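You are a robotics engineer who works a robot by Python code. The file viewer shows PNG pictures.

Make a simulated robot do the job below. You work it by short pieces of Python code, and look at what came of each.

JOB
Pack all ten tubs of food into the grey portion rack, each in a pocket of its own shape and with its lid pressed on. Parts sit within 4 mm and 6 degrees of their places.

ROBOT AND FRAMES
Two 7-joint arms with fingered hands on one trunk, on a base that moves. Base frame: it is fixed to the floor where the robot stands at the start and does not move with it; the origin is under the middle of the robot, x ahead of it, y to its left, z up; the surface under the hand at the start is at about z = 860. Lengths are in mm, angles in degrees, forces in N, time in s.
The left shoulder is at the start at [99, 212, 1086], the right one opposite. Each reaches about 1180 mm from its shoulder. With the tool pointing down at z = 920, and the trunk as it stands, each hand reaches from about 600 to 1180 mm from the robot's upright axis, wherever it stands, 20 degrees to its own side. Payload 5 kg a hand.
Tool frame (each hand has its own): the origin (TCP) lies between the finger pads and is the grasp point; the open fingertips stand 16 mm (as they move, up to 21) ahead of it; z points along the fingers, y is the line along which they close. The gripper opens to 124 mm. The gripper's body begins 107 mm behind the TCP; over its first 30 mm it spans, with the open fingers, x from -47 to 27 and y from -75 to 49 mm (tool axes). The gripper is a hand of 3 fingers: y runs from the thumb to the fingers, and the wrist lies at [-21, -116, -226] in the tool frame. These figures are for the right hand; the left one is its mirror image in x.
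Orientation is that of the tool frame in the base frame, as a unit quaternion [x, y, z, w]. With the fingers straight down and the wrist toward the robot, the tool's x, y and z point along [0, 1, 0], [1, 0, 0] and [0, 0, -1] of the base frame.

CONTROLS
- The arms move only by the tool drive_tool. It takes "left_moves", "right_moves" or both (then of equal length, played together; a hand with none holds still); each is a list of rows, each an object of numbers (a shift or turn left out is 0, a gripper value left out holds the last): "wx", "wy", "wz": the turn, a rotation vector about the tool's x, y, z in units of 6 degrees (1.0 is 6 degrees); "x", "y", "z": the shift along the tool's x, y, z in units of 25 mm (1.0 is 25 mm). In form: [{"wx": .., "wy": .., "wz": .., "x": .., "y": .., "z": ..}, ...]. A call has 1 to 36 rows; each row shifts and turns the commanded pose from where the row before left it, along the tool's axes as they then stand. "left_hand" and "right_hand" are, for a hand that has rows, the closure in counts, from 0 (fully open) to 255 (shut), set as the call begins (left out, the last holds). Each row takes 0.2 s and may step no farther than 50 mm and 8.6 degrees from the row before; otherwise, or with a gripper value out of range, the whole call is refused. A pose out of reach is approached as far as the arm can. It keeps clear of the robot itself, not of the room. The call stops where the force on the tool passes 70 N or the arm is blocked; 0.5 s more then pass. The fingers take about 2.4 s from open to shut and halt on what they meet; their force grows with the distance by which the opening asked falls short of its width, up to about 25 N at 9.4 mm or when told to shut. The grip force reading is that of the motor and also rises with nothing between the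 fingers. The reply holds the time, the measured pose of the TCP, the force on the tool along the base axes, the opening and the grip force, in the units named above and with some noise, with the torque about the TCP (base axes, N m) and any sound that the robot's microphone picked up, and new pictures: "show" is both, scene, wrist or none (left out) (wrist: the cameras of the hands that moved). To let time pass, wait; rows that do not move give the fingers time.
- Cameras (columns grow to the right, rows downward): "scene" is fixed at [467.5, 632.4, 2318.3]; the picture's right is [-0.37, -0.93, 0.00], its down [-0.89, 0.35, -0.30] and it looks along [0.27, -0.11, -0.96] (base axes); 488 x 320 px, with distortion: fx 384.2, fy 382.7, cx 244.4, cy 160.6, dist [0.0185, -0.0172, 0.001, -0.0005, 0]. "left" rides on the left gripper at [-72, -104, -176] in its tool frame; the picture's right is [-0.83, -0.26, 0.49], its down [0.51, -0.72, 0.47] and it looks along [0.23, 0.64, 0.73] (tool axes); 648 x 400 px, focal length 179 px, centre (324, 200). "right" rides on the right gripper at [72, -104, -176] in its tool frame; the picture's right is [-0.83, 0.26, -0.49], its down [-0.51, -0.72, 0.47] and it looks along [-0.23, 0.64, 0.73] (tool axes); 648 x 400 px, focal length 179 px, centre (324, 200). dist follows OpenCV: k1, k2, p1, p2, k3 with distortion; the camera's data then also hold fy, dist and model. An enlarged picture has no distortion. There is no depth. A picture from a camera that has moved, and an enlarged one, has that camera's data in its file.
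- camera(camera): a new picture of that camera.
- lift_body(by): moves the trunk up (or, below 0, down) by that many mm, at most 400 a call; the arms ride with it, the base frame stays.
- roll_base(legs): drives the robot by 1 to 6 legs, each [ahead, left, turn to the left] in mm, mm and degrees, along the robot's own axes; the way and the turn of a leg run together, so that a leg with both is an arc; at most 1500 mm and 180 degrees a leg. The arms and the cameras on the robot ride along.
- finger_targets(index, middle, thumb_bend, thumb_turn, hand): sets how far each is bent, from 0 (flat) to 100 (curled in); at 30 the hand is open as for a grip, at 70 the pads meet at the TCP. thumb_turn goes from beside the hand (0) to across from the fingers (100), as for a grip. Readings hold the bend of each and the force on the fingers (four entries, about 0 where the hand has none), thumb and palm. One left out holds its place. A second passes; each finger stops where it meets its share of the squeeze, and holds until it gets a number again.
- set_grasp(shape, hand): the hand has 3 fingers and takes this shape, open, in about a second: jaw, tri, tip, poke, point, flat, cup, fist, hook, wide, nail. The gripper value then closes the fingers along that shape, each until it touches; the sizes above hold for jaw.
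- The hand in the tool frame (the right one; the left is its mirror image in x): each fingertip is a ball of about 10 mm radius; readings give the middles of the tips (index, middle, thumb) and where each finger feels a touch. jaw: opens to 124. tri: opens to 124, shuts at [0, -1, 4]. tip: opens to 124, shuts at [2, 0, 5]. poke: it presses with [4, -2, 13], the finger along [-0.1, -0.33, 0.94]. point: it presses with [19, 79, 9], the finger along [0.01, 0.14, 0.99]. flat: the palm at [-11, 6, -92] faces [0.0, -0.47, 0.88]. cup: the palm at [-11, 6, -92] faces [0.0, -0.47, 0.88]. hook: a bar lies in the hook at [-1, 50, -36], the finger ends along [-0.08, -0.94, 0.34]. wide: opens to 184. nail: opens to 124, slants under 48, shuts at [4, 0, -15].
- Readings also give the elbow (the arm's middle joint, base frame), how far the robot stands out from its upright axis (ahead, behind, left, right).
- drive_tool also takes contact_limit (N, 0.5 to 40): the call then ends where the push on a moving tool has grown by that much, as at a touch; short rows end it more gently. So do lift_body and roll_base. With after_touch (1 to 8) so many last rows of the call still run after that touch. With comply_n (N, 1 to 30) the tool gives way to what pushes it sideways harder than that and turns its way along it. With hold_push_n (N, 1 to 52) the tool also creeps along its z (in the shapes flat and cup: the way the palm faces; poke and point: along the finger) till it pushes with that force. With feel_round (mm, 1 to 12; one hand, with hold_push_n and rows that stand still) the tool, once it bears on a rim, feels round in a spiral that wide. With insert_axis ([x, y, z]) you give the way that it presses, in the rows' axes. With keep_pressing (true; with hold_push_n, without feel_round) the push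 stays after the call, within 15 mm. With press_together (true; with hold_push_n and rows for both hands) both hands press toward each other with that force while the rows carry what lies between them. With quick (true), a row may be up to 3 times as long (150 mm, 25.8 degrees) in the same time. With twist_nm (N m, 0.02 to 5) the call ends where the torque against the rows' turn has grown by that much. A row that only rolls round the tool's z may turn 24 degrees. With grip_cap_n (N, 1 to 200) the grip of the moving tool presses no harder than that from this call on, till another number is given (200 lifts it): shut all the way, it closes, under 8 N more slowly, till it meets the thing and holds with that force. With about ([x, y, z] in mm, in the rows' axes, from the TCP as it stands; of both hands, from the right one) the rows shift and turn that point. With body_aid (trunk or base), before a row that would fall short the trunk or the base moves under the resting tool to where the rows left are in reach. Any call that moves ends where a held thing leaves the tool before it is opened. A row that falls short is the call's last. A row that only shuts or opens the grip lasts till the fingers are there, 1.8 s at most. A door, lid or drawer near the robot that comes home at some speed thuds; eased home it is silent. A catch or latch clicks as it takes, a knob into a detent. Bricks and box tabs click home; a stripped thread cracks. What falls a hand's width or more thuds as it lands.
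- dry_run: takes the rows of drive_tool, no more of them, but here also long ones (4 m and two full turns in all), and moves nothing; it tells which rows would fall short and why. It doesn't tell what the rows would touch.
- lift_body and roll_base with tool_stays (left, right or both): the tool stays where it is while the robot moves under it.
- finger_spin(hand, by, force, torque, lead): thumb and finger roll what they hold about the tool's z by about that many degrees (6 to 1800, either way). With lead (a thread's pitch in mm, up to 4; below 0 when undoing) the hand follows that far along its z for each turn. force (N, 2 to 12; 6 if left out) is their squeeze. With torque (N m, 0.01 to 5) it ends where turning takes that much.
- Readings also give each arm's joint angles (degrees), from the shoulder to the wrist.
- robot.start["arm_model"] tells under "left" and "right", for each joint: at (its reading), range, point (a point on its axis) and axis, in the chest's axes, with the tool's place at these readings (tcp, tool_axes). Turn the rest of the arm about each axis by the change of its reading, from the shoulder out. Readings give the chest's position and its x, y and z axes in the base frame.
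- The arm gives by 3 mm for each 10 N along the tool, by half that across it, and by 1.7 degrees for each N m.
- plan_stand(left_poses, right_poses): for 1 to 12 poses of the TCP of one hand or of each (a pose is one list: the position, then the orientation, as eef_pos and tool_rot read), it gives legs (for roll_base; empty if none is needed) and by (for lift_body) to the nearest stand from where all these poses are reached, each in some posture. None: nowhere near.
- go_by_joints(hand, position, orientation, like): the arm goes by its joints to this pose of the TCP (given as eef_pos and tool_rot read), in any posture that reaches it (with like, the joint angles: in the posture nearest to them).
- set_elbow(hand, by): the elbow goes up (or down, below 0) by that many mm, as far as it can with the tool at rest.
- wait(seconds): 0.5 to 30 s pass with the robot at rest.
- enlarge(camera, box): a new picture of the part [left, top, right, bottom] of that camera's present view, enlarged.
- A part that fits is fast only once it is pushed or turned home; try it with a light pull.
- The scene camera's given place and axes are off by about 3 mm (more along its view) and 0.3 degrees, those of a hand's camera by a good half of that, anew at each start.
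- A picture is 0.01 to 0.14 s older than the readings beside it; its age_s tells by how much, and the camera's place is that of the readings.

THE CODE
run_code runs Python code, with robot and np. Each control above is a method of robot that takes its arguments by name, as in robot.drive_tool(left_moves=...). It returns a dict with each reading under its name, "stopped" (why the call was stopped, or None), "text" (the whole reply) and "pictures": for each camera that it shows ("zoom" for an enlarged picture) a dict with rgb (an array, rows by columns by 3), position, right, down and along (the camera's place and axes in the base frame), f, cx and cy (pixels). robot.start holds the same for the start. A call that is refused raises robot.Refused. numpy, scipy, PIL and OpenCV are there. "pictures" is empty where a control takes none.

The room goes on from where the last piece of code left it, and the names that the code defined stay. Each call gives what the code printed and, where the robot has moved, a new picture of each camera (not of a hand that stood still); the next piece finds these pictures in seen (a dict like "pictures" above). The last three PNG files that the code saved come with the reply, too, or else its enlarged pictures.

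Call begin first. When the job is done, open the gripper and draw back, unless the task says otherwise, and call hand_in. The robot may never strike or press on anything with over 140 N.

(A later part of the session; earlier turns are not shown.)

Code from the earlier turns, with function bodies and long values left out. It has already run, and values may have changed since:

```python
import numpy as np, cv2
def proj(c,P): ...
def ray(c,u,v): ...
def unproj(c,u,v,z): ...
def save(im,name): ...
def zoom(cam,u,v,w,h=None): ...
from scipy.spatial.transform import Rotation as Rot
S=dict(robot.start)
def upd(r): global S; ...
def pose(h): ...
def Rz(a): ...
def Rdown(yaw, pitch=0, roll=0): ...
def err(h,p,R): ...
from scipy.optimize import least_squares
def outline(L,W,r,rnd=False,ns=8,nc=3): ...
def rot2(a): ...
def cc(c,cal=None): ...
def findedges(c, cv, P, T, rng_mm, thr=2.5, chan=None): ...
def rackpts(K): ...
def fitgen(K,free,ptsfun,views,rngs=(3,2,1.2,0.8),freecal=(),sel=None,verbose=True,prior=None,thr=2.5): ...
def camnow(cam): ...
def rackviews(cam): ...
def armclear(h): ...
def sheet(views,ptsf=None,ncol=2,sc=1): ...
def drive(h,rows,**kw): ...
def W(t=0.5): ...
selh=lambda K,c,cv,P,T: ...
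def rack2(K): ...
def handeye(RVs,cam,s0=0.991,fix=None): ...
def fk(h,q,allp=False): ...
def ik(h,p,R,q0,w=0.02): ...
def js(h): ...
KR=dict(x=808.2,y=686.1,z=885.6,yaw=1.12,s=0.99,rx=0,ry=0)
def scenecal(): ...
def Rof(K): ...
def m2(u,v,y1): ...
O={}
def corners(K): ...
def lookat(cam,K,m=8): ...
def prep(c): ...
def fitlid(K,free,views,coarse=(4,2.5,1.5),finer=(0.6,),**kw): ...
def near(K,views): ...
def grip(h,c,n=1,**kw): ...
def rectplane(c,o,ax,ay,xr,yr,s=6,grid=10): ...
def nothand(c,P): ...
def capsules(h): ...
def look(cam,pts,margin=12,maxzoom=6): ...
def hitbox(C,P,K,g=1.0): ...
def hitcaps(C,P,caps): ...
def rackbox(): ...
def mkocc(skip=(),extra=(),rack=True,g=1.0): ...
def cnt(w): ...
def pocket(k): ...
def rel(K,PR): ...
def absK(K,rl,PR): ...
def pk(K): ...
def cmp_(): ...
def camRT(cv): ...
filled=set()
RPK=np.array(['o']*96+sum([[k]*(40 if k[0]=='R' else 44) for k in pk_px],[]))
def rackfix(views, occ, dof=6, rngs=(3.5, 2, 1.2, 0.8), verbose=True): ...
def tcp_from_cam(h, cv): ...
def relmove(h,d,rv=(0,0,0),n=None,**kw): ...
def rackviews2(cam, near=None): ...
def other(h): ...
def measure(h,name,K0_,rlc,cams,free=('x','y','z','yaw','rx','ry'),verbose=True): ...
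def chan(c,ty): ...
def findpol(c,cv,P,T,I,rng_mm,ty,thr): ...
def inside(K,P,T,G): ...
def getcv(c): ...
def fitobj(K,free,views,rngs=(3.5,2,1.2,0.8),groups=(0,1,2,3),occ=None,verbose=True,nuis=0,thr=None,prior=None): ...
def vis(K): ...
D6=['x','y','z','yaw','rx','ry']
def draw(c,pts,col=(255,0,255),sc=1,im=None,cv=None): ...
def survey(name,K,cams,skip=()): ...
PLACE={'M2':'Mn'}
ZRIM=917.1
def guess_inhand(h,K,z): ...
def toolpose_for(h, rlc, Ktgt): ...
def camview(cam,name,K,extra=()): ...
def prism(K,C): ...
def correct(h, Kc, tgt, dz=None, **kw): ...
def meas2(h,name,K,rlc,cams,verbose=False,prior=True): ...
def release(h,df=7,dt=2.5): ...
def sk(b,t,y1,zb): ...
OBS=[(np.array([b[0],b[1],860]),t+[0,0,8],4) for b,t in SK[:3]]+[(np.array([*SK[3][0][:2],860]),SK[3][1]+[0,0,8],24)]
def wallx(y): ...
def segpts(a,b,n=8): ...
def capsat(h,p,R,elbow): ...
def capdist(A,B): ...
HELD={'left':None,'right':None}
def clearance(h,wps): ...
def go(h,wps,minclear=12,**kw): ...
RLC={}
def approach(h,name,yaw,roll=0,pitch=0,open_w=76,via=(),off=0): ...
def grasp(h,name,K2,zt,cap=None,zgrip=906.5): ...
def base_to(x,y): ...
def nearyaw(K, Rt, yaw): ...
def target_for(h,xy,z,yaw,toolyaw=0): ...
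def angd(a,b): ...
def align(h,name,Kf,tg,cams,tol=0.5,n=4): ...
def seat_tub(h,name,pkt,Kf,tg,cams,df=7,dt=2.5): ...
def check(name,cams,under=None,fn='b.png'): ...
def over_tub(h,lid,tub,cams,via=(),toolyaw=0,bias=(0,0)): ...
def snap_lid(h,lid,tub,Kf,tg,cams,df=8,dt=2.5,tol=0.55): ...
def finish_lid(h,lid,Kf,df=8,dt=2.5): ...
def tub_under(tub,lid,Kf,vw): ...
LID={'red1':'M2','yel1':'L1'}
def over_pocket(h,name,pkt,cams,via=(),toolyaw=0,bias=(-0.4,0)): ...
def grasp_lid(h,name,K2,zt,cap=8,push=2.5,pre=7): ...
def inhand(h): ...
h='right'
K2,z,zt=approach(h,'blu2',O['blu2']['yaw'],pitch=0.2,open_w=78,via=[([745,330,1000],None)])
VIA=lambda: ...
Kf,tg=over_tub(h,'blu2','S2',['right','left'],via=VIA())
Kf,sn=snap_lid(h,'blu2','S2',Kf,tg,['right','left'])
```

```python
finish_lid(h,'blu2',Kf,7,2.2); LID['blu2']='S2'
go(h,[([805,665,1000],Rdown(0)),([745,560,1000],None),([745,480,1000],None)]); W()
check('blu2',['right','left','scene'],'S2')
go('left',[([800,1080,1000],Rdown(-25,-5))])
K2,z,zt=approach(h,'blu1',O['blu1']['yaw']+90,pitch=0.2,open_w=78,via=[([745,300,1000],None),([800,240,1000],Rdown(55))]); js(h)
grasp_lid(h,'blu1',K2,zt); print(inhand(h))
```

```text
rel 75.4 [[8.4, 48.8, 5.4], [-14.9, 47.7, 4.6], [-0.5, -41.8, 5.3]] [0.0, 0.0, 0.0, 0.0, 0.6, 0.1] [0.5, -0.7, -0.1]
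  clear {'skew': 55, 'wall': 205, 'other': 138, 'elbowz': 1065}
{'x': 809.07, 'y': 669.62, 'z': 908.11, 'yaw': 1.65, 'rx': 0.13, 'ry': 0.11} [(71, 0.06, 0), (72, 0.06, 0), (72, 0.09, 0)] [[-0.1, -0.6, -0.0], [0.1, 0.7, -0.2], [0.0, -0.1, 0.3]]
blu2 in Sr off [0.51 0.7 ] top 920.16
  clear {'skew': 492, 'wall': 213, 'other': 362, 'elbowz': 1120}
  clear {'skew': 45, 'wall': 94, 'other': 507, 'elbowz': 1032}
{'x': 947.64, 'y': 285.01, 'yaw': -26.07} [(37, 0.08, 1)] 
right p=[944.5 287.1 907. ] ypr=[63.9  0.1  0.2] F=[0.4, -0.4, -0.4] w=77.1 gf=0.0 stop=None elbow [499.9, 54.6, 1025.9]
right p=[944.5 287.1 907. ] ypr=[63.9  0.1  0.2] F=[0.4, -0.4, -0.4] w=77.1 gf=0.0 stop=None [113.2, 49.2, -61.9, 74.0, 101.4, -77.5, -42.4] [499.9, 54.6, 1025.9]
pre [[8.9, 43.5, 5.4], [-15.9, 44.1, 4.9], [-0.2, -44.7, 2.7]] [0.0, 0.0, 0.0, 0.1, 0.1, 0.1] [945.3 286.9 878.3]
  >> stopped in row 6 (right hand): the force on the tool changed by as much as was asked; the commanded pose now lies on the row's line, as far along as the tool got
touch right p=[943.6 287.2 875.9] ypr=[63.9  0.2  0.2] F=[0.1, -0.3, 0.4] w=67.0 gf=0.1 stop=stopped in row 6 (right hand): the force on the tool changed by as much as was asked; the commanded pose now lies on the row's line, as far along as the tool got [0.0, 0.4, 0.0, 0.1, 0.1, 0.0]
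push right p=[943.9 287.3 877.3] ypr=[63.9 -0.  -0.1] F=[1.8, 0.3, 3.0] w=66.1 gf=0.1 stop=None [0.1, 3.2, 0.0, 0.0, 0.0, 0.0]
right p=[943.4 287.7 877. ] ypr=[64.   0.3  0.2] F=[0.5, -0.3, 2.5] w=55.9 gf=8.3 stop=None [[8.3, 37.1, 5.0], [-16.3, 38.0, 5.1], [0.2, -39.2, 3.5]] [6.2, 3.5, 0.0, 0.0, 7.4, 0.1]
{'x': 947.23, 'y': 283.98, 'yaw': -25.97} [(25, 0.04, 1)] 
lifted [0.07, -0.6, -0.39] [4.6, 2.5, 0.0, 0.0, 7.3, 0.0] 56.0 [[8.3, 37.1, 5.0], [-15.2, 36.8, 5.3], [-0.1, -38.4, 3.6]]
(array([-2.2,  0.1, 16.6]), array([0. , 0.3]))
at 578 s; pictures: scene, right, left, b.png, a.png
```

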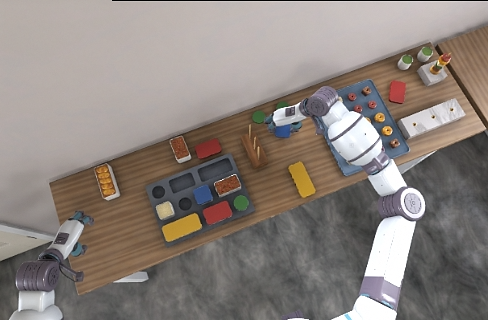

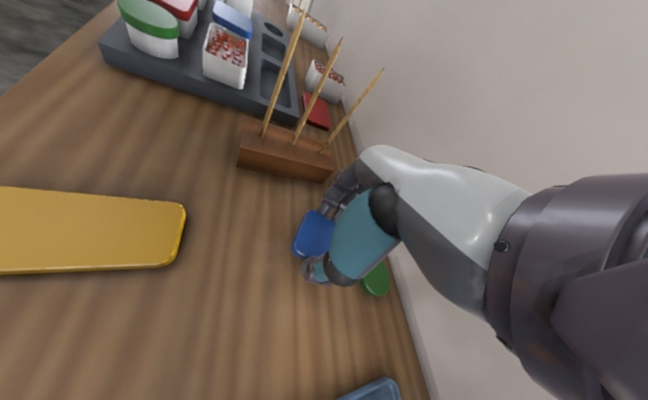

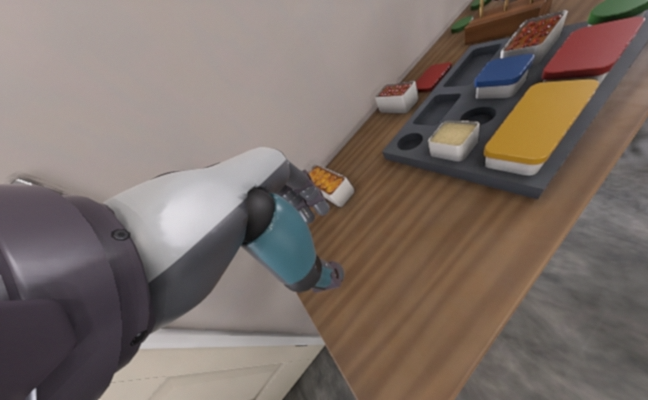

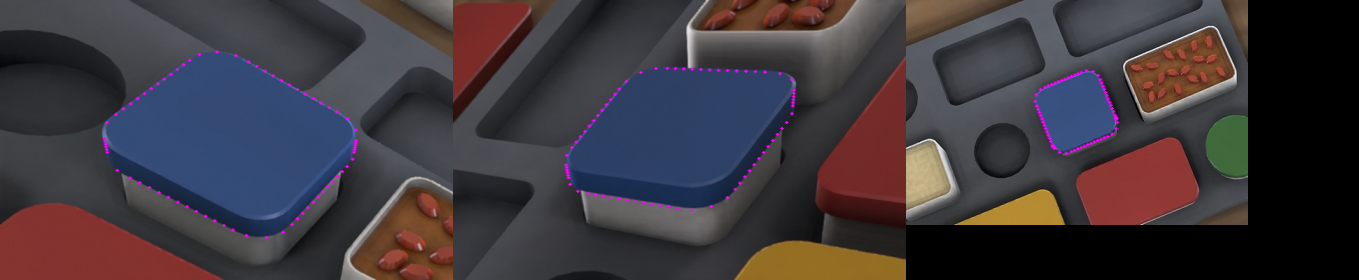

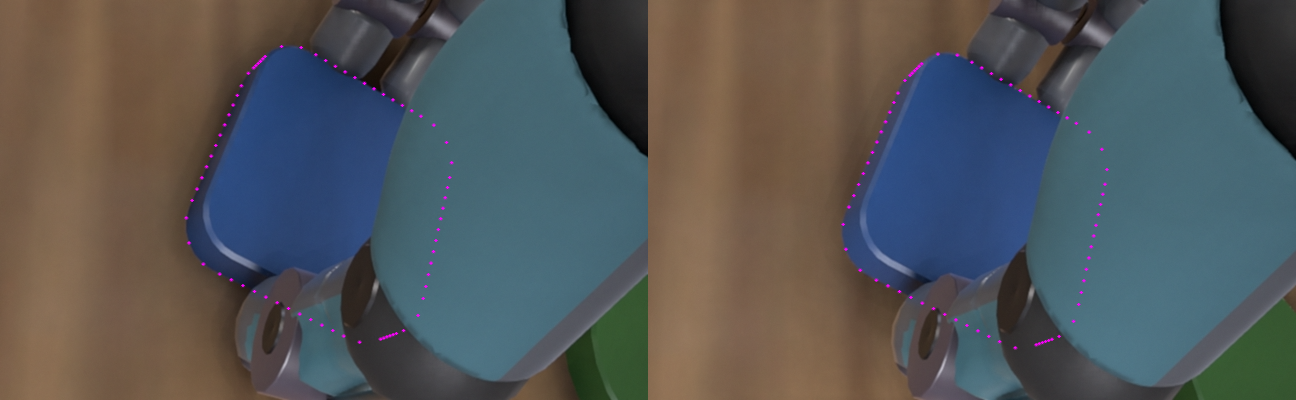

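```python
Kf,tg=over_tub(h,'blu1','S1',['right','left'],via=[(np.r_[pose(h)[0][:2],985],None),([800,250,985],Rdown(45)),([745,330,985],Rdown(0)),([745,600,985],None)]); print(inhand(h),S[h+'_grip_width'])
Kf,sn=snap_lid(h,'blu1','S1',Kf,tg,['right','left']); print(inhand(h))
```

```text
clear {'skew': 52, 'wall': 94, 'other': 134, 'elbowz': 1034}
right p=[806.  821.1 946.9] ypr=[ 1.1 -0.   0.3] F=[-0.2, 0.1, -0.2] w=54.8 gf=7.8 stop=None [126.6, 8.1, -79.8, 97.1, 54.4, -96.7, 82.6] [648.7, 364.0, 1092.7]
{'x': 807.65, 'y': 815.8, 'z': 925.59, 'yaw': -87.89, 'rx': 1.32, 'ry': -0.37} [(24, 0.06, 1), (42, 0.03, 0)] [[-0.2, 0.0, -0.2], [0.2, -0.0, 0.2], [0.0, 0.0, 0.0]]
{'x': 805.6687198913742, 'y': 818.8876286201729, 'z': 928.1, 'yaw': 271.09384495452485}
(array([-3. ,  2.6, 22.4]), array([-1. ,  1.2])) 54.8
{'x': 806.41, 'y': 817.85, 'z': 921.07, 'yaw': -88.79, 'rx': -0.13, 'ry': -0.28} [(24, 0.06, 1), (42, 0.03, 0)] [[-0.2, 0.0, -0.2], [0.2, -0.0, 0.2], [0.0, 0.0, 0.0]]
{'x': 805.07, 'y': 819.73, 'z': 920.68, 'yaw': -89.5, 'rx': -0.07, 'ry': 1.07} [(25, 0.05, 0), (41, 0.04, 0)] [[0.1, 0.1, -0.0], [-0.1, -0.1, 0.0], [0.0, 0.0, 0.0]]
{'x': 806.4, 'y': 818.01, 'z': 921.28, 'yaw': -88.58, 'rx': 0.5, 'ry': -0.35} [(24, 0.07, 1), (42, 0.03, 0)] [[-0.4, 0.1, -0.3], [0.4, -0.1, 0.3], [0.0, 0.0, 0.0]]
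{'x': 804.25, 'y': 822.64, 'z': 923.71, 'yaw': -89.8, 'rx': -0.81, 'ry': 0.82} [(25, 0.05, 0), (43, 0.06, 1)] [[-0.2, -0.4, -0.0], [0.2, 0.4, 0.0], [0.0, 0.0, 0.0]]
aligned 4.01 0.47 0.82
  >> stopped in row 13 (right hand): the force on the tool changed by as much as was asked; the commanded pose now lies on the row's line, as far along as the tool got
down 10.0 of 15.4 right p=[803.1 825.  933.5] ypr=[0.2 1.7 0.1] F=[0.1, -0.5, 2.0] w=55.2 gf=8.4 stop=None [0.37, -0.34, 1.62]
{'x': 804.49, 'y': 819.23, 'z': 913.45, 'yaw': -88.58, 'rx': 0.5, 'ry': -0.52} [(24, 0.05, 0), (41, 0.04, 0)] [[0.2, 0.3, -0.0], [-0.2, -0.3, 0.0], [0.0, 0.0, 0.0]]
snap False
(array([-3. ,  2.3, 20.6]), array([-0.7,  2.3]))
at 596 s; pictures: scene, right, b.png, a.png
```

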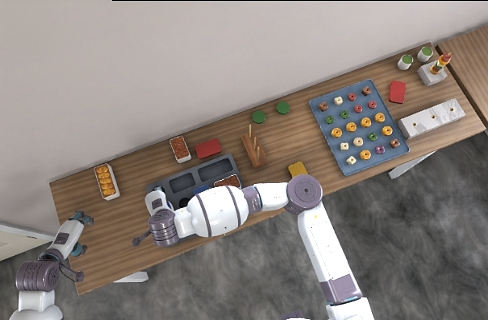

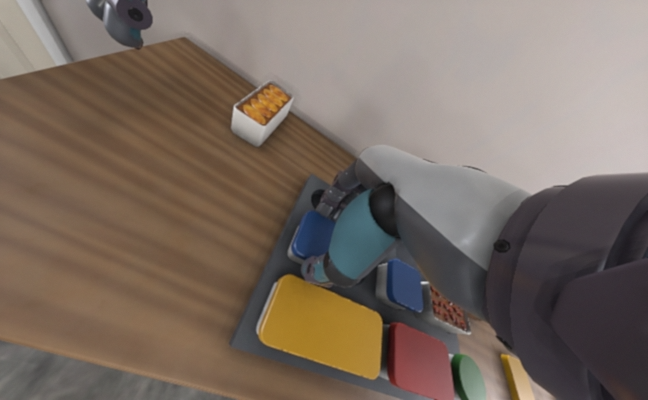

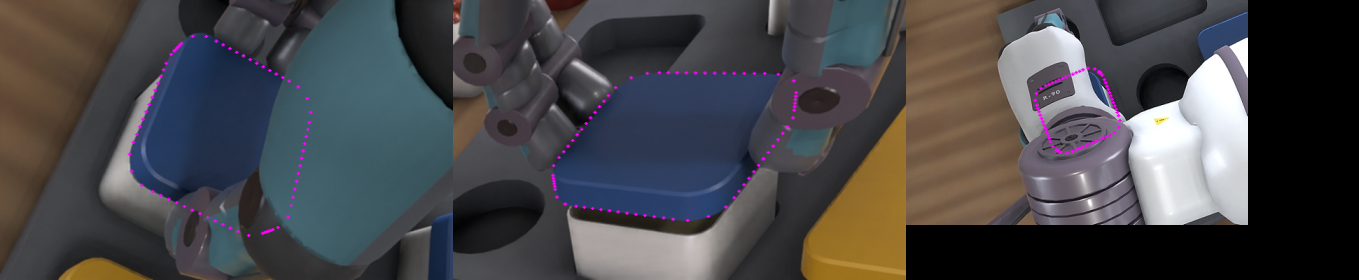

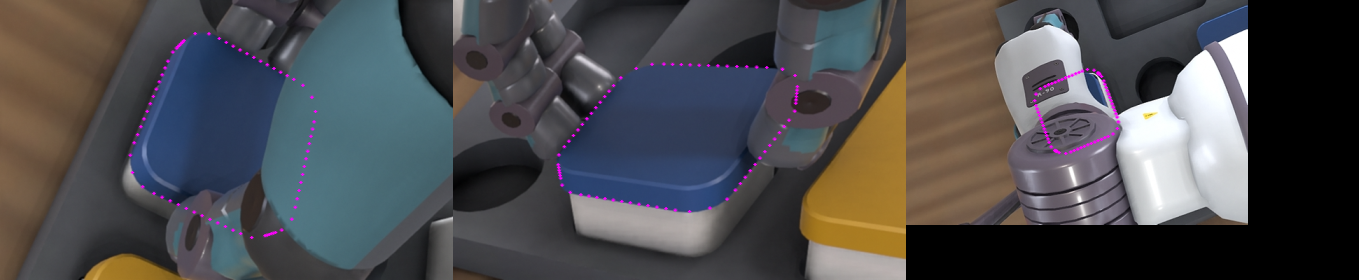

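```python
relmove(h,[0,0,7],step=3); W()
out=[]
for cam in('right','left'):
    vs=rackviews2(cam); occ=mkocc(['blu1'],[dict(Kf,z=922)],False,3); Kr,tf=rackfix(vs,occ,verbose=True); print(cam,pk(Kr))
    def f(c):
        P,T=rack2(KR); return P[nothand(c,P)&~occ(c,c['cv'],P)&~np.isin(RPK,list(filled))]
    out.append(sheet(vs,f,3,0.75))
save(np.vstack(out),'a.png')
```

```text
n 80 med|r| 0.078 per view [(13, 0.04), (26, 0.04), (41, 0.13)]
right {'x': 808.34, 'y': 686.04, 'z': 885.73, 'yaw': 1.14, 'rx': 0.05, 'ry': -0.08}
n 197 med|r| 0.168 per view [(44, 0.13), (69, 0.14), (84, 0.18)]
left {'x': 807.93, 'y': 687.36, 'z': 886.75, 'yaw': 1.15, 'rx': 0.24, 'ry': 0.23}
at 597 s; pictures: scene, right, a.png
```

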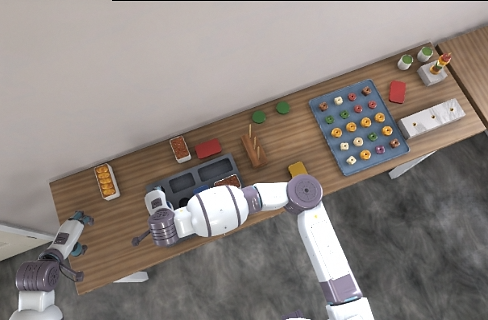

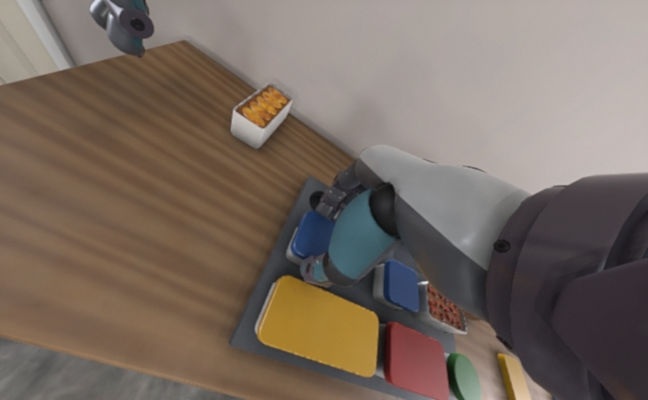

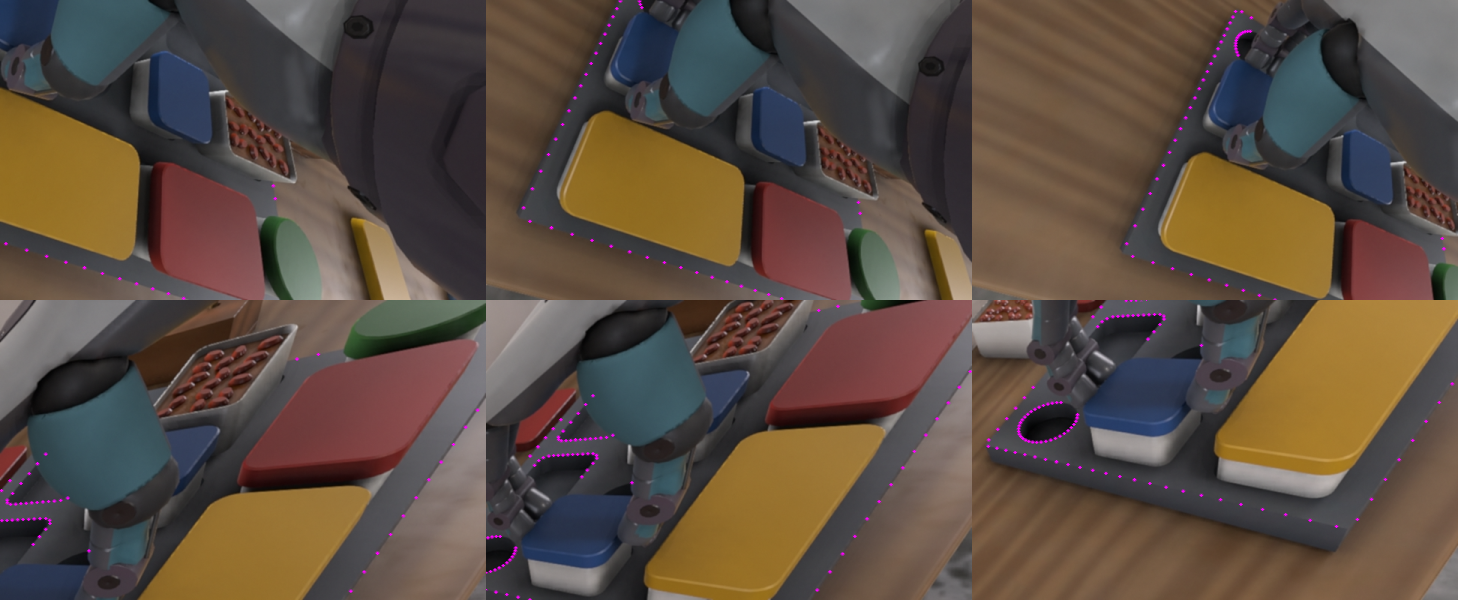

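```python
def landmarks(c,cv,skip,occ):
    out=[]
    P,T=rack2(KR); k=nothand(c,P)&~occ(c,cv,P)&~np.isin(RPK,list(filled)); out.append(('rack',P[k],T[k],None))
    for n in list(LID)+[t for t in PLACE if t not in LID.values()]:
        if n in skip: continue
        K=O[n]; P,T,V,G=prism(K,cv['position']); I=inside(K,P,T,G)
        V=V&nothand(c,P)&np.isin(G,(0,1,3) if n in LID else (0,2))
        if V.any(): V[V]=~occ.without([n,LID.get(n)])(c,cv,P[V])
        out.append((K['ty'] if n in LID else 't',P[V],T[V],I[V]))
    return out
_mkocc=mkocc
def mkocc(skip=(),extra=(),rack=True,g=1.0):
    f=_mkocc(skip,extra,rack,g); f.without=lambda more:_mkocc(list(skip)+list(more),extra,rack,g); return f
def camfix(cam,name,Kh,verbose=False,skip=()):
    occ=mkocc([name],[Kh],False,2.5); skip=[name]+list(skip)
    c=camnow(cam); c['w']=S[cam+'_grip_width']; c['caps']=capsules(other(cam)); cv=getcv(c)
    P=np.vstack([l[1] for l in landmarks(c,cv,skip,occ)]); uv=proj(cv,P); k=((P-cv['position'])@cv['along']>30)&(uv>2).all(1)&(uv<[646,398]).all(1); P=P[k]; uv=uv[k]
    cv2.setRNGSeed(1); _,lab,_=cv2.kmeans((uv*[1,1.6]).astype(np.float32),4,None,(3,20,0.1),3,cv2.KMEANS_PP_CENTERS)
    vs=[z for z in(look(cam,P[lab[:,0]==i],5) for i in range(4)) if z is not None]
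    x=np.zeros(6); base=[getcv(v) for v in vs]; piv=base[0]['position']
    def adj(cv,x):
        D=Rot.from_rotvec(x[3:],degrees=True); o=dict(cv); o['position']=cv['position']+x[:3]
        for k in('right','down','along'): o[k]=D.apply(cv[k])
        return o
    LM=[landmarks(v,b,skip,occ) for v,b in zip(vs,base)]
    for rng in(3,1.8,1.0,0.7):
        obs=[]
        for v,b,lm in zip(vs,base,LM):
            cv=adj(b,x); Ps=[];Q=[];N=[];M=[]
            for ty,P,T,I in lm:
                if len(P)==0: continue
                if ty=='rack':
                    i,q,n=findedges(v,cv,P,T,rng,2.5); m=np.linalg.norm(P[i]-cv['position'],axis=1)/cv['f']*(((P[i]-cv['position'])@cv['along'])/np.linalg.norm(P[i]-cv['position'],axis=1))**1.5
                else:
                    i,q,n,m=findpol(v,cv,P,T,I,rng,ty,4 if ty=='t' else 1.5); m=m*0.6
                Ps.append(P[i]);Q.append(q);N.append(n);M.append(m)
            if Ps: obs.append((b,np.vstack(Ps),np.vstack(Q),np.vstack(N),np.concatenate(M)))
        fs=max(0.2,rng/5)
        def raw(x): return np.concatenate([((proj(adj(b,x),P)-q)*n).sum(1)*m for b,P,q,n,m in obs])
        def res(x):
            a=raw(x)/fs; return np.r_[np.sign(a)*fs*np.sqrt(np.log1p(a*a)),x[:3]*0.35,x[3:]*3.0]
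        x=least_squares(res,x,max_nfev=15).x
    r=raw(x)
    if verbose or np.linalg.norm(x[:3])>3.5: print('  camfix',cam,x.round(2),len(r),np.median(abs(r)).round(3))
    def tf(c): c['cv']=adj(getcv(c),x)
    for v in vs: tf(v)
    return vs,tf
def survey(name,K,cams,skip=()):
    views=[]
    for cam in cams:
        if cam=='scene': views.append(lookat('scene',K,15)); continue
        vs,tf=camfix(cam,name,K); z=lookat(cam,K)
        if z is not None: tf(z); views.append(z)
    return views
def meas2(h,name,K,rlc,cams,verbose=False):
    Kh=absK(K,rlc,camRT(cc(camnow(h)))); vw=[]
    for cam in cams:
        vs,tf=camfix(cam,name,Kh,verbose)
        if cam==h: Kh=absK(K,rlc,camRT(vs[0]['cv']))
        z=lookat(cam,Kh); tf(z); vw.append(z)
    vw.append(lookat('scene',Kh,15))
    fr=[k for k in D6 if not(K['rnd'] and k=='yaw')]; t,Rt=tcp_from_cam(h,vw[0]['cv'])
    Kf=fitobj(Kh,fr,vw,occ=mkocc([name],g=0.3),rngs=(3.5,2,1.2,0.8),nuis=0.8,prior={'rx':(Kh['rx'],0.15),'ry':(Kh['ry'],0.15),'z':(Kh['z'],0.15)})
    return Kf,vw,rel(Kf,camRT(vw[0]['cv']))
def align(h,name,Kf,tg,cams,tol=0.5,n=6):
    for i in range(n+1):
        if Kf['rnd']: tg=dict(tg,yaw=Kf['yaw'])
        L=Kf['L']/2; e=np.hypot(Kf['x']-tg['x'],Kf['y']-tg['y']); ea=np.radians(abs(angd(Kf['yaw'],tg['yaw'])))*L; et=max(abs(Kf['rx']),abs(Kf['ry']))
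        tl=tol+0.08*i
        if (e<tl and ea<tl and et<(0.7 if L>40 else 1.2)): break
        if e>8 or et>8 or i==n: raise RuntimeError('not aligned')
        g=1 if i==0 else 0.75
        t2=dict(x=Kf['x']+g*(tg['x']-Kf['x']),y=Kf['y']+g*(tg['y']-Kf['y']),z=tg['z'] if abs(Kf['z']-tg['z'])>1.5 else Kf['z'],yaw=tg['yaw'] if ea>0.3 else Kf['yaw'])
        if et<0.5 and i>0: t2.update(rx=Kf['rx'],ry=Kf['ry'])
        correct(h,Kf,t2); Kf,vw,RLC[h]=meas2(h,name,Kf,RLC[h],cams)
    print('aligned',round(e,2),round(ea,2),round(et,2),inhand(h)); return Kf
go('left',[([860,1020,968],Rdown(-72,-30))]); js('left')
Kf,vw,RLC[h]=meas2(h,'blu1',Kf,RLC[h],['right','left'],True); print(inhand(h))
Kf,vw,RLC[h]=meas2(h,'blu1',Kf,RLC[h],['right','left'],True); print(inhand(h))
Kt=tub_under('S1','blu1',Kf,vw)
save(sheet(vw[:2],lambda c:np.vstack([vis(Kf)(c),vis(Kt)(c)])),'a.png')
```

```text
clear {'skew': 534, 'wall': 186, 'other': 109, 'elbowz': 1076}
left p=[ 859.9 1019.6  968.3] ypr=[-72.2 -30.1   0.1] F=[0.6, -0.5, 0.3] w=69.4 gf=0.1 stop=None [121.3, 69.2, -81.0, 77.0, 150.7, -68.3, -75.7] [370.8, 1253.3, 1075.6]
  camfix right [ 0.5   0.5  -0.84 -0.05  0.03 -0.02] 464 0.08
  camfix left [ 0.57  1.22  0.39  0.12 -0.28 -0.05] 488 0.127
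{'x': 802.82, 'y': 823.34, 'z': 921.69, 'yaw': -89.3, 'rx': -0.72, 'ry': -0.65} [(26, 0.05, 1), (43, 0.04, 4)] [[-0.1, -0.2, 0.1], [0.1, 0.2, -0.2], [0.0, 0.0, 0.0]]
(array([-2.2,  0.1, 17.8]), array([-0.5,  1.1]))
  camfix right [ 0.49  0.5  -0.85 -0.05  0.03 -0.01] 464 0.081
  camfix left [ 0.62  1.28  0.43  0.13 -0.27 -0.06] 487 0.125
{'x': 802.79, 'y': 823.41, 'z': 921.83, 'yaw': -89.33, 'rx': -0.76, 'ry': -0.61} [(26, 0.04, 1), (43, 0.03, 5)] [[-0.1, -0.1, 0.1], [0.1, 0.1, -0.1], [0.0, 0.0, 0.0]]
(array([-2.1,  0. , 17.6]), array([-0.5,  1.1]))
{'x': 805.73, 'y': 818.91, 'yaw': 89.73} [(4, 0.03, 0)]
at 599 s; pictures: scene, left, a.png
```

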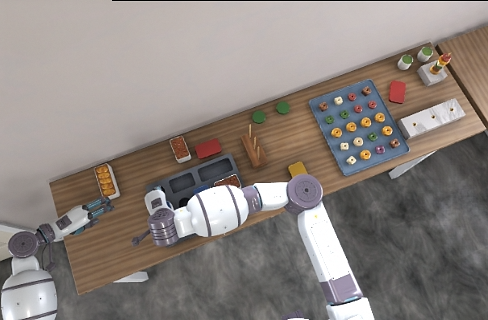

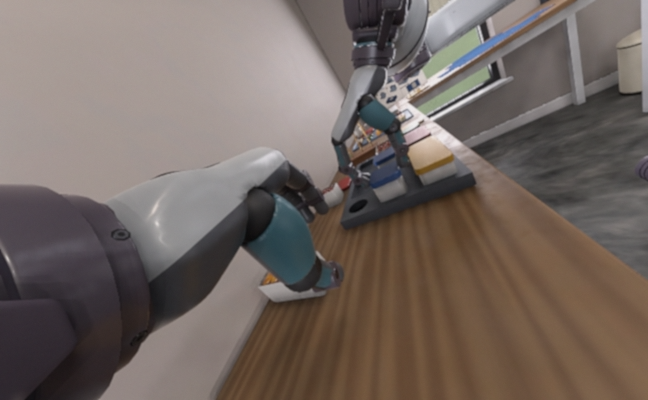

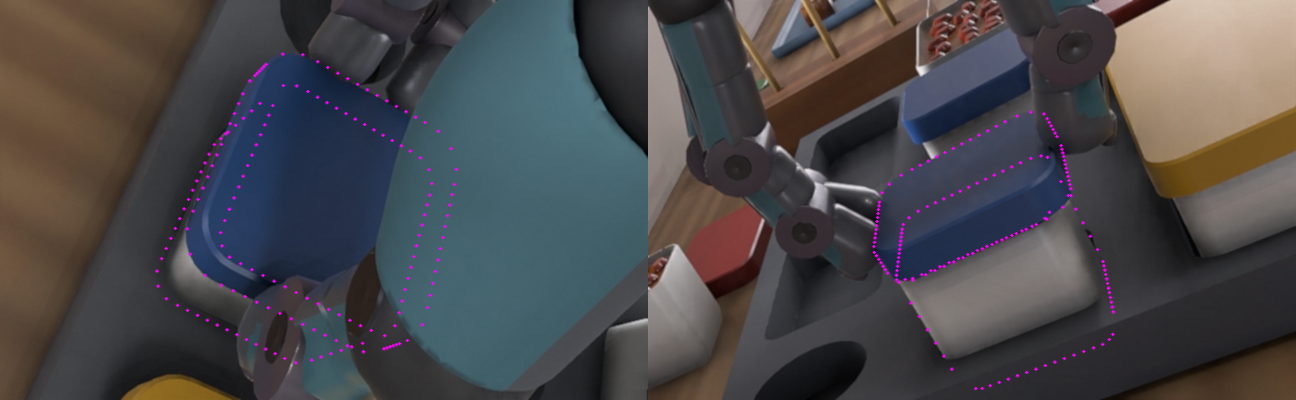

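```python
tg=dict(tg,x=805.7,y=818.9,z=ZRIM+4)
Kf,sn=snap_lid(h,'blu1','S1',Kf,tg,['right','left']); print(inhand(h))
```

```text
{'x': 805.41, 'y': 818.63, 'z': 922.21, 'yaw': -89.12, 'rx': 0.13, 'ry': 0.0} [(27, 0.04, 0), (47, 0.05, 0)] [[-0.2, -0.2, 0.1], [0.2, 0.2, -0.1], [0.0, 0.0, 0.0]]
aligned 0.4 0.11 0.13 (array([-2.3,  0. , 17.8]), array([-0.6,  1.1]))
  >> heard: snap | stopped in row 19 (right hand): the force on the tool changed by as much as was asked; the commanded pose now lies on the row's line, as far along as the tool got
down 15.6 of 13.9 right p=[805.5 820.6 925.2] ypr=[0.2 0.9 0.7] F=[0.2, 0.0, 2.3] w=54.9 gf=8.0 stop=None [0.32, 0.12, 1.3]
{'x': 805.72, 'y': 818.58, 'z': 908.16, 'yaw': -90.22, 'rx': 0.02, 'ry': 0.23} [(28, 0.06, 0), (46, 0.07, 1)] [[-0.1, -0.2, 0.1], [0.1, 0.2, -0.1], [0.0, 0.0, 0.0]]
snap True
(array([-2.1,  0.1, 17.1]), array([-0.4,  0.9]))
at 605 s; pictures: scene, right, a.png
```

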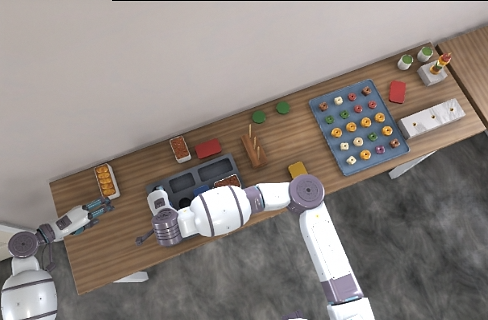

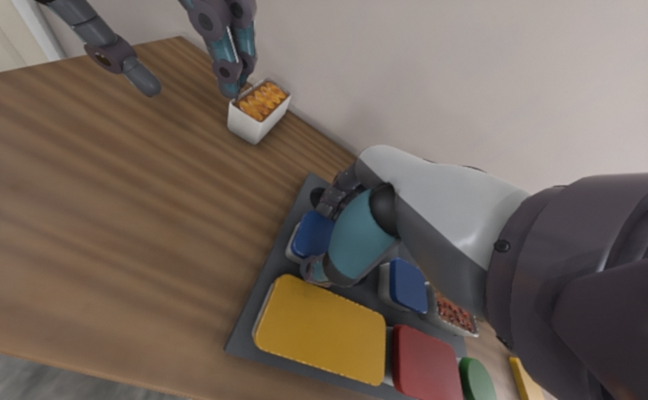

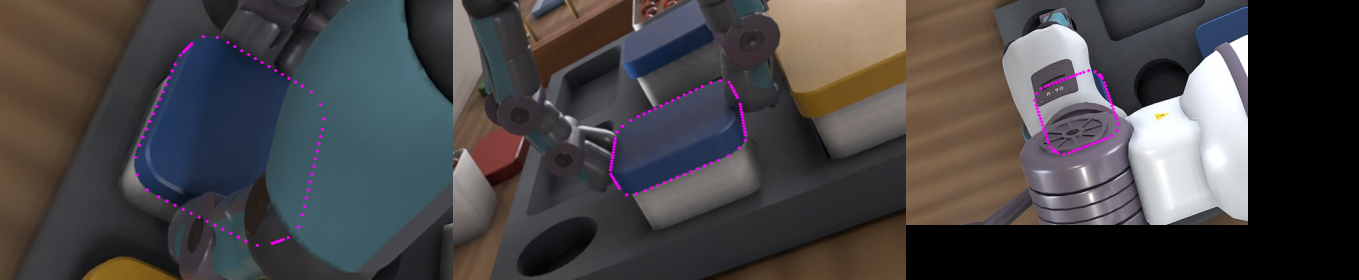

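```python
finish_lid(h,'blu1',Kf,7,2.2); LID['blu1']='S1'
go(h,[([805,815,1000],Rdown(0)),([745,600,1000],None),([745,560,1000],None)]); W()
go('left',[([800,1060,1020],Rdown(-25,-5))])
check('blu1',['right','left','scene'],'S1')
for l,t in LID.items(): O[t].update(x=O[l]['x'],y=O[l]['y'])
go(h,[([720,330,1100],Rdown(0)),([680,250,1150],Rdown(-50,-25))]); js(h)
```

```text
rel 75.9 [[8.2, 47.4, 5.3], [-14.7, 48.9, 4.5], [0.1, -43.5, 4.2]] [0.0, 0.0, 0.0, 0.0, 0.7, 0.1] [1.1, -1.2, 1.7]
  clear {'skew': 117, 'wall': 206, 'other': 125, 'elbowz': 1098}
  clear {'skew': 540, 'wall': 191, 'other': 370, 'elbowz': 1088}
{'x': 805.96, 'y': 818.67, 'z': 907.63, 'yaw': -89.63, 'rx': -0.38, 'ry': 0.08} [(72, 0.04, 0), (72, 0.06, 0), (72, 0.13, 1)] [[-0.0, -0.7, -0.2], [-0.1, 0.8, -0.0], [0.1, -0.1, 0.3]]
blu1 in Sl off [ 0.32 -0.39] top 919.68
Traceback (most recent call last):
  File "code80", line 7, in <module>
    go(h,[([720,330,1100],Rdown(0)),([680,250,1150],Rdown(-50,-25))]); js(h)
    ~~^^^^^^^^^^^^^^^^^^^^^^^^^^^^^^^^^^^^^^^^^^^^^^^^^^^^^^^^^^^^^^^
  File "code53", line 44, in go
    if 'every row' not in t: raise RuntimeError(t)
                             ^^^^^^^^^^^^^^^^^^^^^
RuntimeError: right hand would fall short: row 14 (row 14: joint 1, 6 at its end (1 is at the shoulder); short by 8.0 mm and 4.0 degrees; another posture of the arm reaches the last pose; with body_aid the robot looks for a place from which the rows are in reach)
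at 614 s; pictures: scene, right, left, b.png
```

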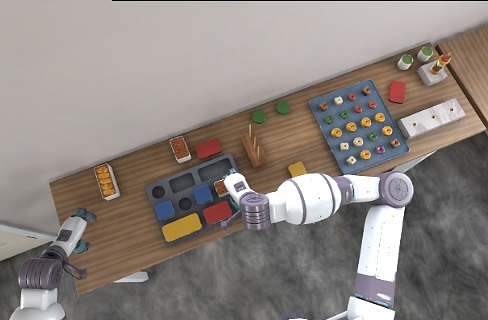

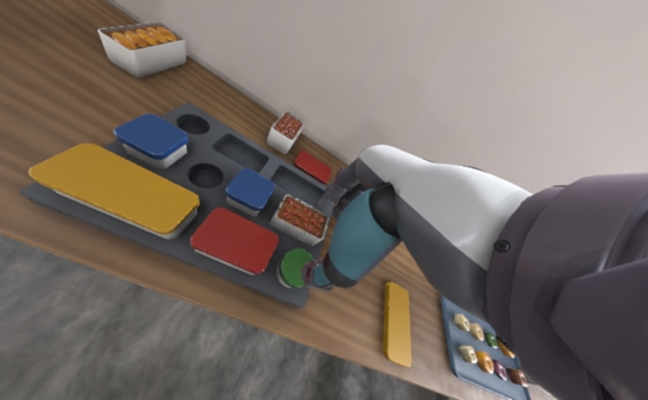

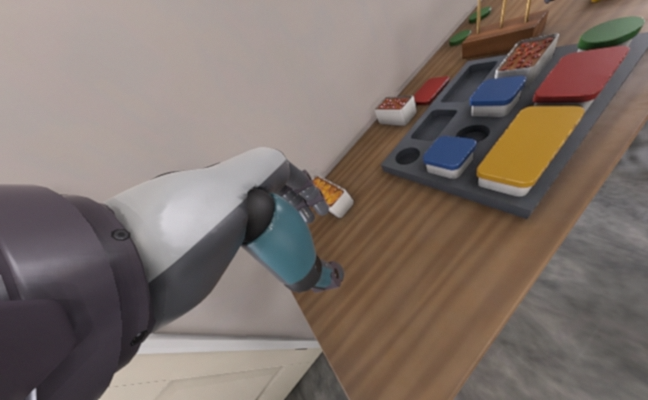

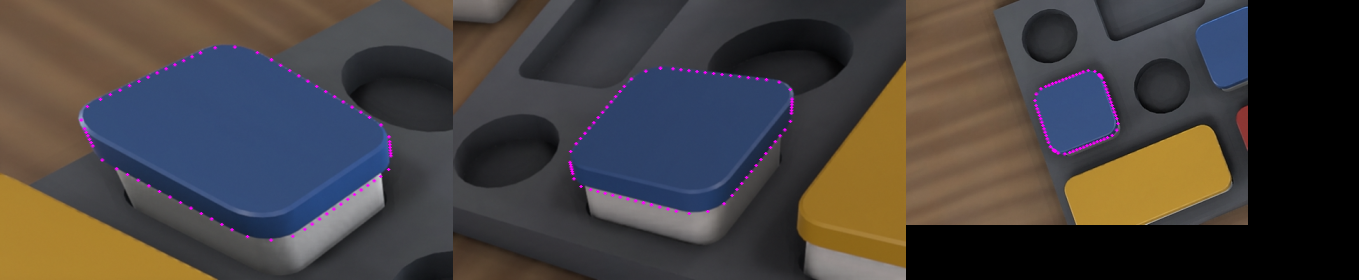

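```python
go('right',[([720,350,1130],Rdown(10))])
go('left',[([740,900,1150],Rdown(-70,-25))]); js('left'); js('right')
base_to(72,250)
r=robot.camera(camera='left'); c=r['pictures']['left']; c['cam']='left'
save(cv2.resize(c['rgb'],None,fx=2,fy=2,interpolation=cv2.INTER_CUBIC),'a.png')
```

```text
clear {'skew': 69, 'wall': 273, 'other': 403, 'elbowz': 1127}
  clear {'skew': 450, 'wall': 227, 'other': 452, 'elbowz': 1120}
left p=[ 739.1  899.3 1149.1] ypr=[-69.8 -25.1  -0. ] F=[0.3, -0.6, -0.4] w=69.4 gf=0.2 stop=None [133.5, 74.5, -72.1, 103.1, 136.5, -64.2, -39.8] [328.8, 1267.9, 1121.4]
right p=[ 719.6  351.1 1129.8] ypr=[10.1 -0.2  0.1] F=[-0.1, 0.7, 1.2] w=76.8 gf=0.0 stop=None [132.9, 63.4, -61.1, 120.2, 83.4, -93.0, 45.1] [407.1, -18.5, 1135.0]
base [69.1, 252.0, -0.1] None
at 622 s; pictures: scene, right, left, a.png
```

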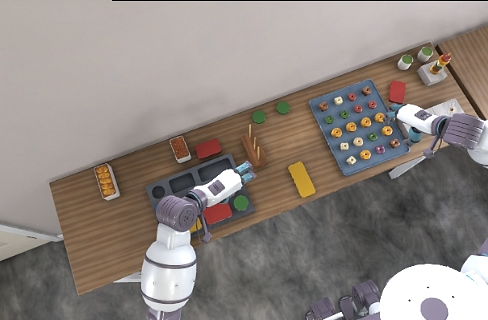

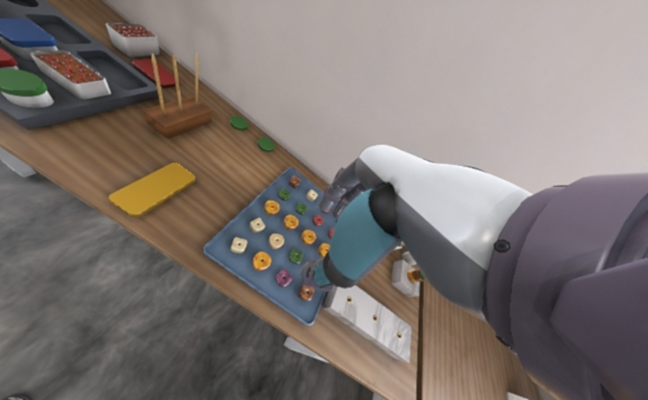

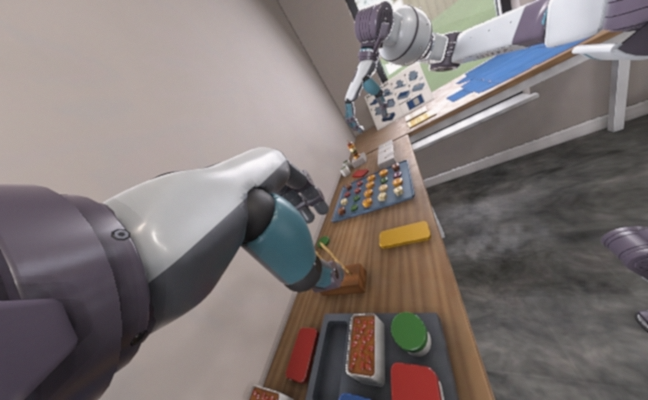

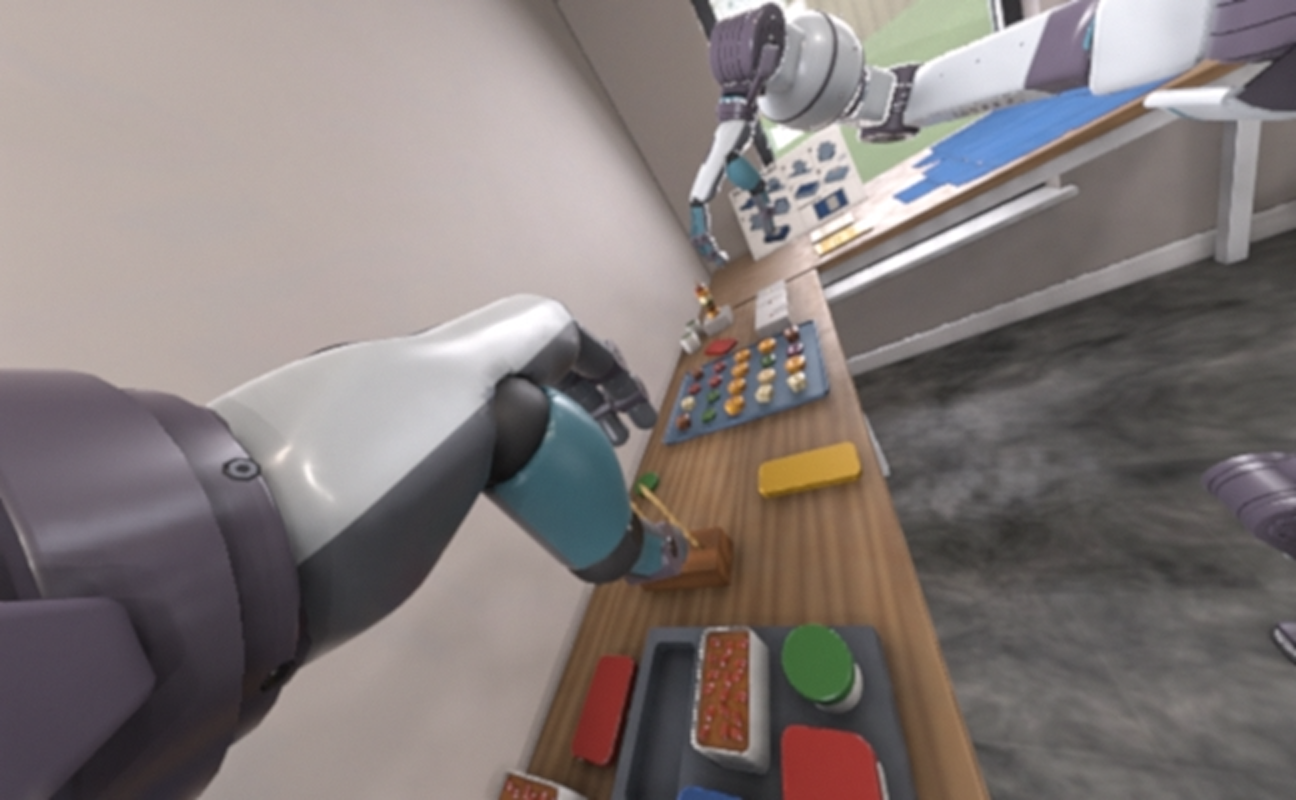

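```python
cv=cc(c)
for u,v in((815,268),(1000,165),(1200,62)): print('edge',unproj(cv,u/2,v/2,860).round())
for u,v in((757,258),(866,196),(712,275)): print('card base/corner',unproj(cv,u/2,v/2,860).round())
B=unproj(cv,866/2,196/2,860)
for u,v in((838,125),(728,192)):
    d=ray(cv,u/2,v/2); t=(B[1]-30-cv['position'][1])/d[1]; print('card top',(cv['position']+t*d).round())
print('leg',unproj(cv,1232/2,262/2,0).round(), 'wall foot',unproj(cv,1000/2,305/2,0).round())
print(S['stands out'])
z=zoom('left',420,100,200)
for b in((130,-100),(130,-50),(130,0),(160,0)):
    sv=S['chest position']; S['chest position']=list(np.array(sv)+[b[0]-69,b[1]-252,0])
    for p in([1041,-316,905],[1045,-412,905],[1030,-412,1000]):
        q,e=ik('left',np.array(p,float),Rdown(-80,0,6),np.array([125,5,-80,60,105,-70,-30.])); print(b,p,q.round(),round(e,1),fk('left',q,True)[2][3].round())
    S['chest position']=sv
```

```text
edge [ 656. -496.  860.]
edge [ 206. -571.  860.]
edge [-109. -578.  860.]
card base/corner [ 853. -943.  860.]
card base/corner [ 436. -960.  860.]
card base/corner [ 1088. -1081.   860.]
card top [ 443. -990. 1115.]
card top [ 848. -990. 1139.]
leg [ -487. -1083.     0.] wall foot [   44. -1320.     0.]
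[741.0, 297.0, 746.0, 715.0]
(130, -100) [1041, -316, 905] [125.   5. -81.  55.  99. -62. -35.] 0.0 [ 711.  113. 1086.]
(130, -100) [1045, -412, 905] [126.  -9. -82.  39. 100. -62. -38.] 0.0 [6.980e+02 1.000e+00 1.095e+03]
(130, -100) [1030, -412, 1000] [132.  -8. -80.  40. 102. -66. -35.] 0.0 [ 696.    6. 1146.]
(130, -50) [1041, -316, 905] [125.  -2. -82.  49.  99. -61. -35.] 0.0 [ 708.  111. 1090.]
(130, -50) [1045, -412, 905] [127. -19. -81.  23. 102. -62. -44.] 0.0 [ 671.  -30. 1103.]
(130, -50) [1030, -412, 1000] [133. -18. -79.  26. 103. -67. -40.] 0.0 [ 671.  -19. 1153.]
(130, 0) [1041, -316, 905] [126.  -9. -82.  40. 100. -61. -37.] 0.0 [ 698.  102. 1095.]
(130, 0) [1045, -412, 905] [129. -21. -90.  24. 110. -55. -42.] 15.9 [ 664.    5. 1109.]
(130, 0) [1030, -412, 1000] [136. -21. -90.  24. 114. -60. -39.] 13.7 [ 658.    5. 1162.]
(160, 0) [1041, -316, 905] [126.  -5. -83.  50.  98. -60. -30.] 0.0 [ 735.  136. 1093.]
(160, 0) [1045, -412, 905] [129. -21. -90.  26. 109. -58. -39.] 2.7 [ 694.    5. 1112.]
(160, 0) [1030, -412, 1000] [136. -21. -89.  27. 112. -63. -37.] 1.1 [ 688.    5. 1166.]
at 622 s; pictures: 1506_zoom.png
```

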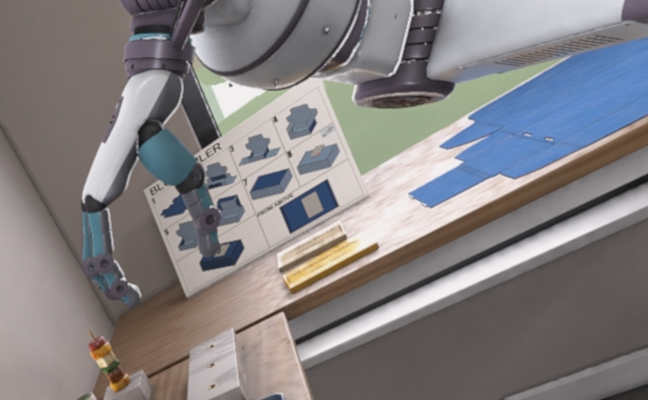

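```python
def base_to(x,y,hd=0):
    bx,by,bh=S['robot x, y, heading']
    for hh in('left','right'):
        C=capsules(hh); m=1e9;wl=1e9;ym=1e9
        if HELD[hh] is not None: p=pose(hh)[0]; C.append((p+[0,0,-15],p+[0,0,-16],60))
        seq=[(t,0) for t in np.linspace(0,1,30)]+[(1,t) for t in np.linspace(0,1,10)] if abs(hd)>abs(bh) else [(0,t) for t in np.linspace(0,1,10)]+[(t,1) for t in np.linspace(0,1,30)]
        for t,s in seq:
            D=Rz((hd-bh)*s); o=np.array([bx,by,0]); sh=np.array([x-bx,y-by,0])*t; C2=[(D.apply(a-o)+o+sh,D.apply(b-o)+o+sh,r) for a,b,r in C]
            m=min(m,capdist(C2,OBS)); wl=min(wl,min(1085-max(a[0],b[0])-r for a,b,r in C2)); ym=min(ym,min(min(a[1],b[1])-r for a,b,r in C2))
        if m<25 or wl<30 or pose(hh)[0][2]<975 or ym<-860: raise RuntimeError(f'{hh} not clear {m} {wl} {ym}')
    if abs(hd-bh)<2: d=rot2(-bh)@np.array([x-bx,y-by]); legs=[[d[0],d[1],hd-bh]]
    elif abs(hd)>abs(bh): d=rot2(-bh)@np.array([x-bx,y-by]); legs=[[d[0],d[1],0],[0,0,hd-bh]]
    else: d=rot2(-hd)@np.array([x-bx,y-by]); legs=[[0,0,hd-bh],[d[0],d[1],0]]
    r=upd(robot.roll_base(legs=[[float(a) for a in l] for l in legs])); print('base',S['robot x, y, heading'],r['stopped'])
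    if r['stopped']: raise RuntimeError(r['text'])
go('left',[([730,660,1130],Rdown(-25,-5))])
base_to(90,60)
h='right'
K2,z,zt=approach(h,'red3',O['red3']['yaw'],pitch=0.2,open_w=78,via=[([850,-200,1100],Rdown(50))]); js(h)
grasp_lid(h,'red3',K2,zt); print(inhand(h))
```

```text
clear {'skew': 172, 'wall': 289, 'other': 476, 'elbowz': 1123}
base [95.9, 58.8, 0.0] None
  clear {'skew': 52, 'wall': 106, 'other': 560, 'elbowz': 1026}
{'x': 936.07, 'y': -231.25, 'yaw': 56.08} [(36, 0.13, 4)] 
right p=[ 934.2 -230.8  906.8] ypr=[55.7  0.1  0.1] F=[0.1, 0.2, 0.1] w=76.1 gf=0.0 stop=None elbow [497.2, -515.8, 1027.4]
right p=[ 934.2 -230.8  906.8] ypr=[55.7  0.1  0.1] F=[0.1, 0.2, 0.1] w=76.1 gf=0.0 stop=None [112.1, 53.3, -63.3, 85.8, 96.8, -71.4, -27.2] [497.2, -515.8, 1027.4]
pre [[7.8, 43.0, 5.3], [-15.2, 43.0, 5.9], [-0.2, -44.1, 3.9]] [0.0, 0.1, 0.0, 0.0, 0.0, 0.0] [ 934.  -230.9  878.8]
  >> stopped in row 5 (right hand): the force on the tool changed by as much as was asked; the commanded pose now lies on the row's line, as far along as the tool got
touch right p=[ 934.5 -231.1  875.9] ypr=[55.7  0.2  0.2] F=[0.5, 0.2, -0.3] w=67.1 gf=0.0 stop=stopped in row 5 (right hand): the force on the tool changed by as much as was asked; the commanded pose now lies on the row's line, as far along as the tool got [0.3, 0.0, 0.1, 0.0, 0.1, 0.0]
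push right p=[ 934.5 -231.   875.6] ypr=[55.7 -0.1  0. ] F=[-0.7, -0.5, 3.3] w=67.2 gf=0.0 stop=None [1.2, 1.2, 0.0, 0.0, 0.1, 0.0]
right p=[ 934.2 -230.8  875.5] ypr=[55.8  0.1 -0. ] F=[0.6, 0.7, 3.2] w=55.7 gf=7.5 stop=None [[8.8, 37.3, 3.7], [-15.2, 36.6, 4.4], [0.3, -38.5, 4.0]] [5.1, 2.9, 0.0, 0.1, 8.7, 0.1]
{'x': 936.03, 'y': -233.52, 'yaw': 52.86} [(27, 0.25, 9)] 
lifted [-0.23, -0.05, -0.2] [4.3, 3.0, 0.0, 0.0, 7.4, 0.1] 55.6 [[8.8, 37.3, 3.7], [-15.2, 36.6, 4.4], [0.3, -38.5, 4.0]]
(array([-3.2, -1.5, 16.3]), array([-0.1,  0.2]))
at 642 s; pictures: scene, right, left, a.png
```

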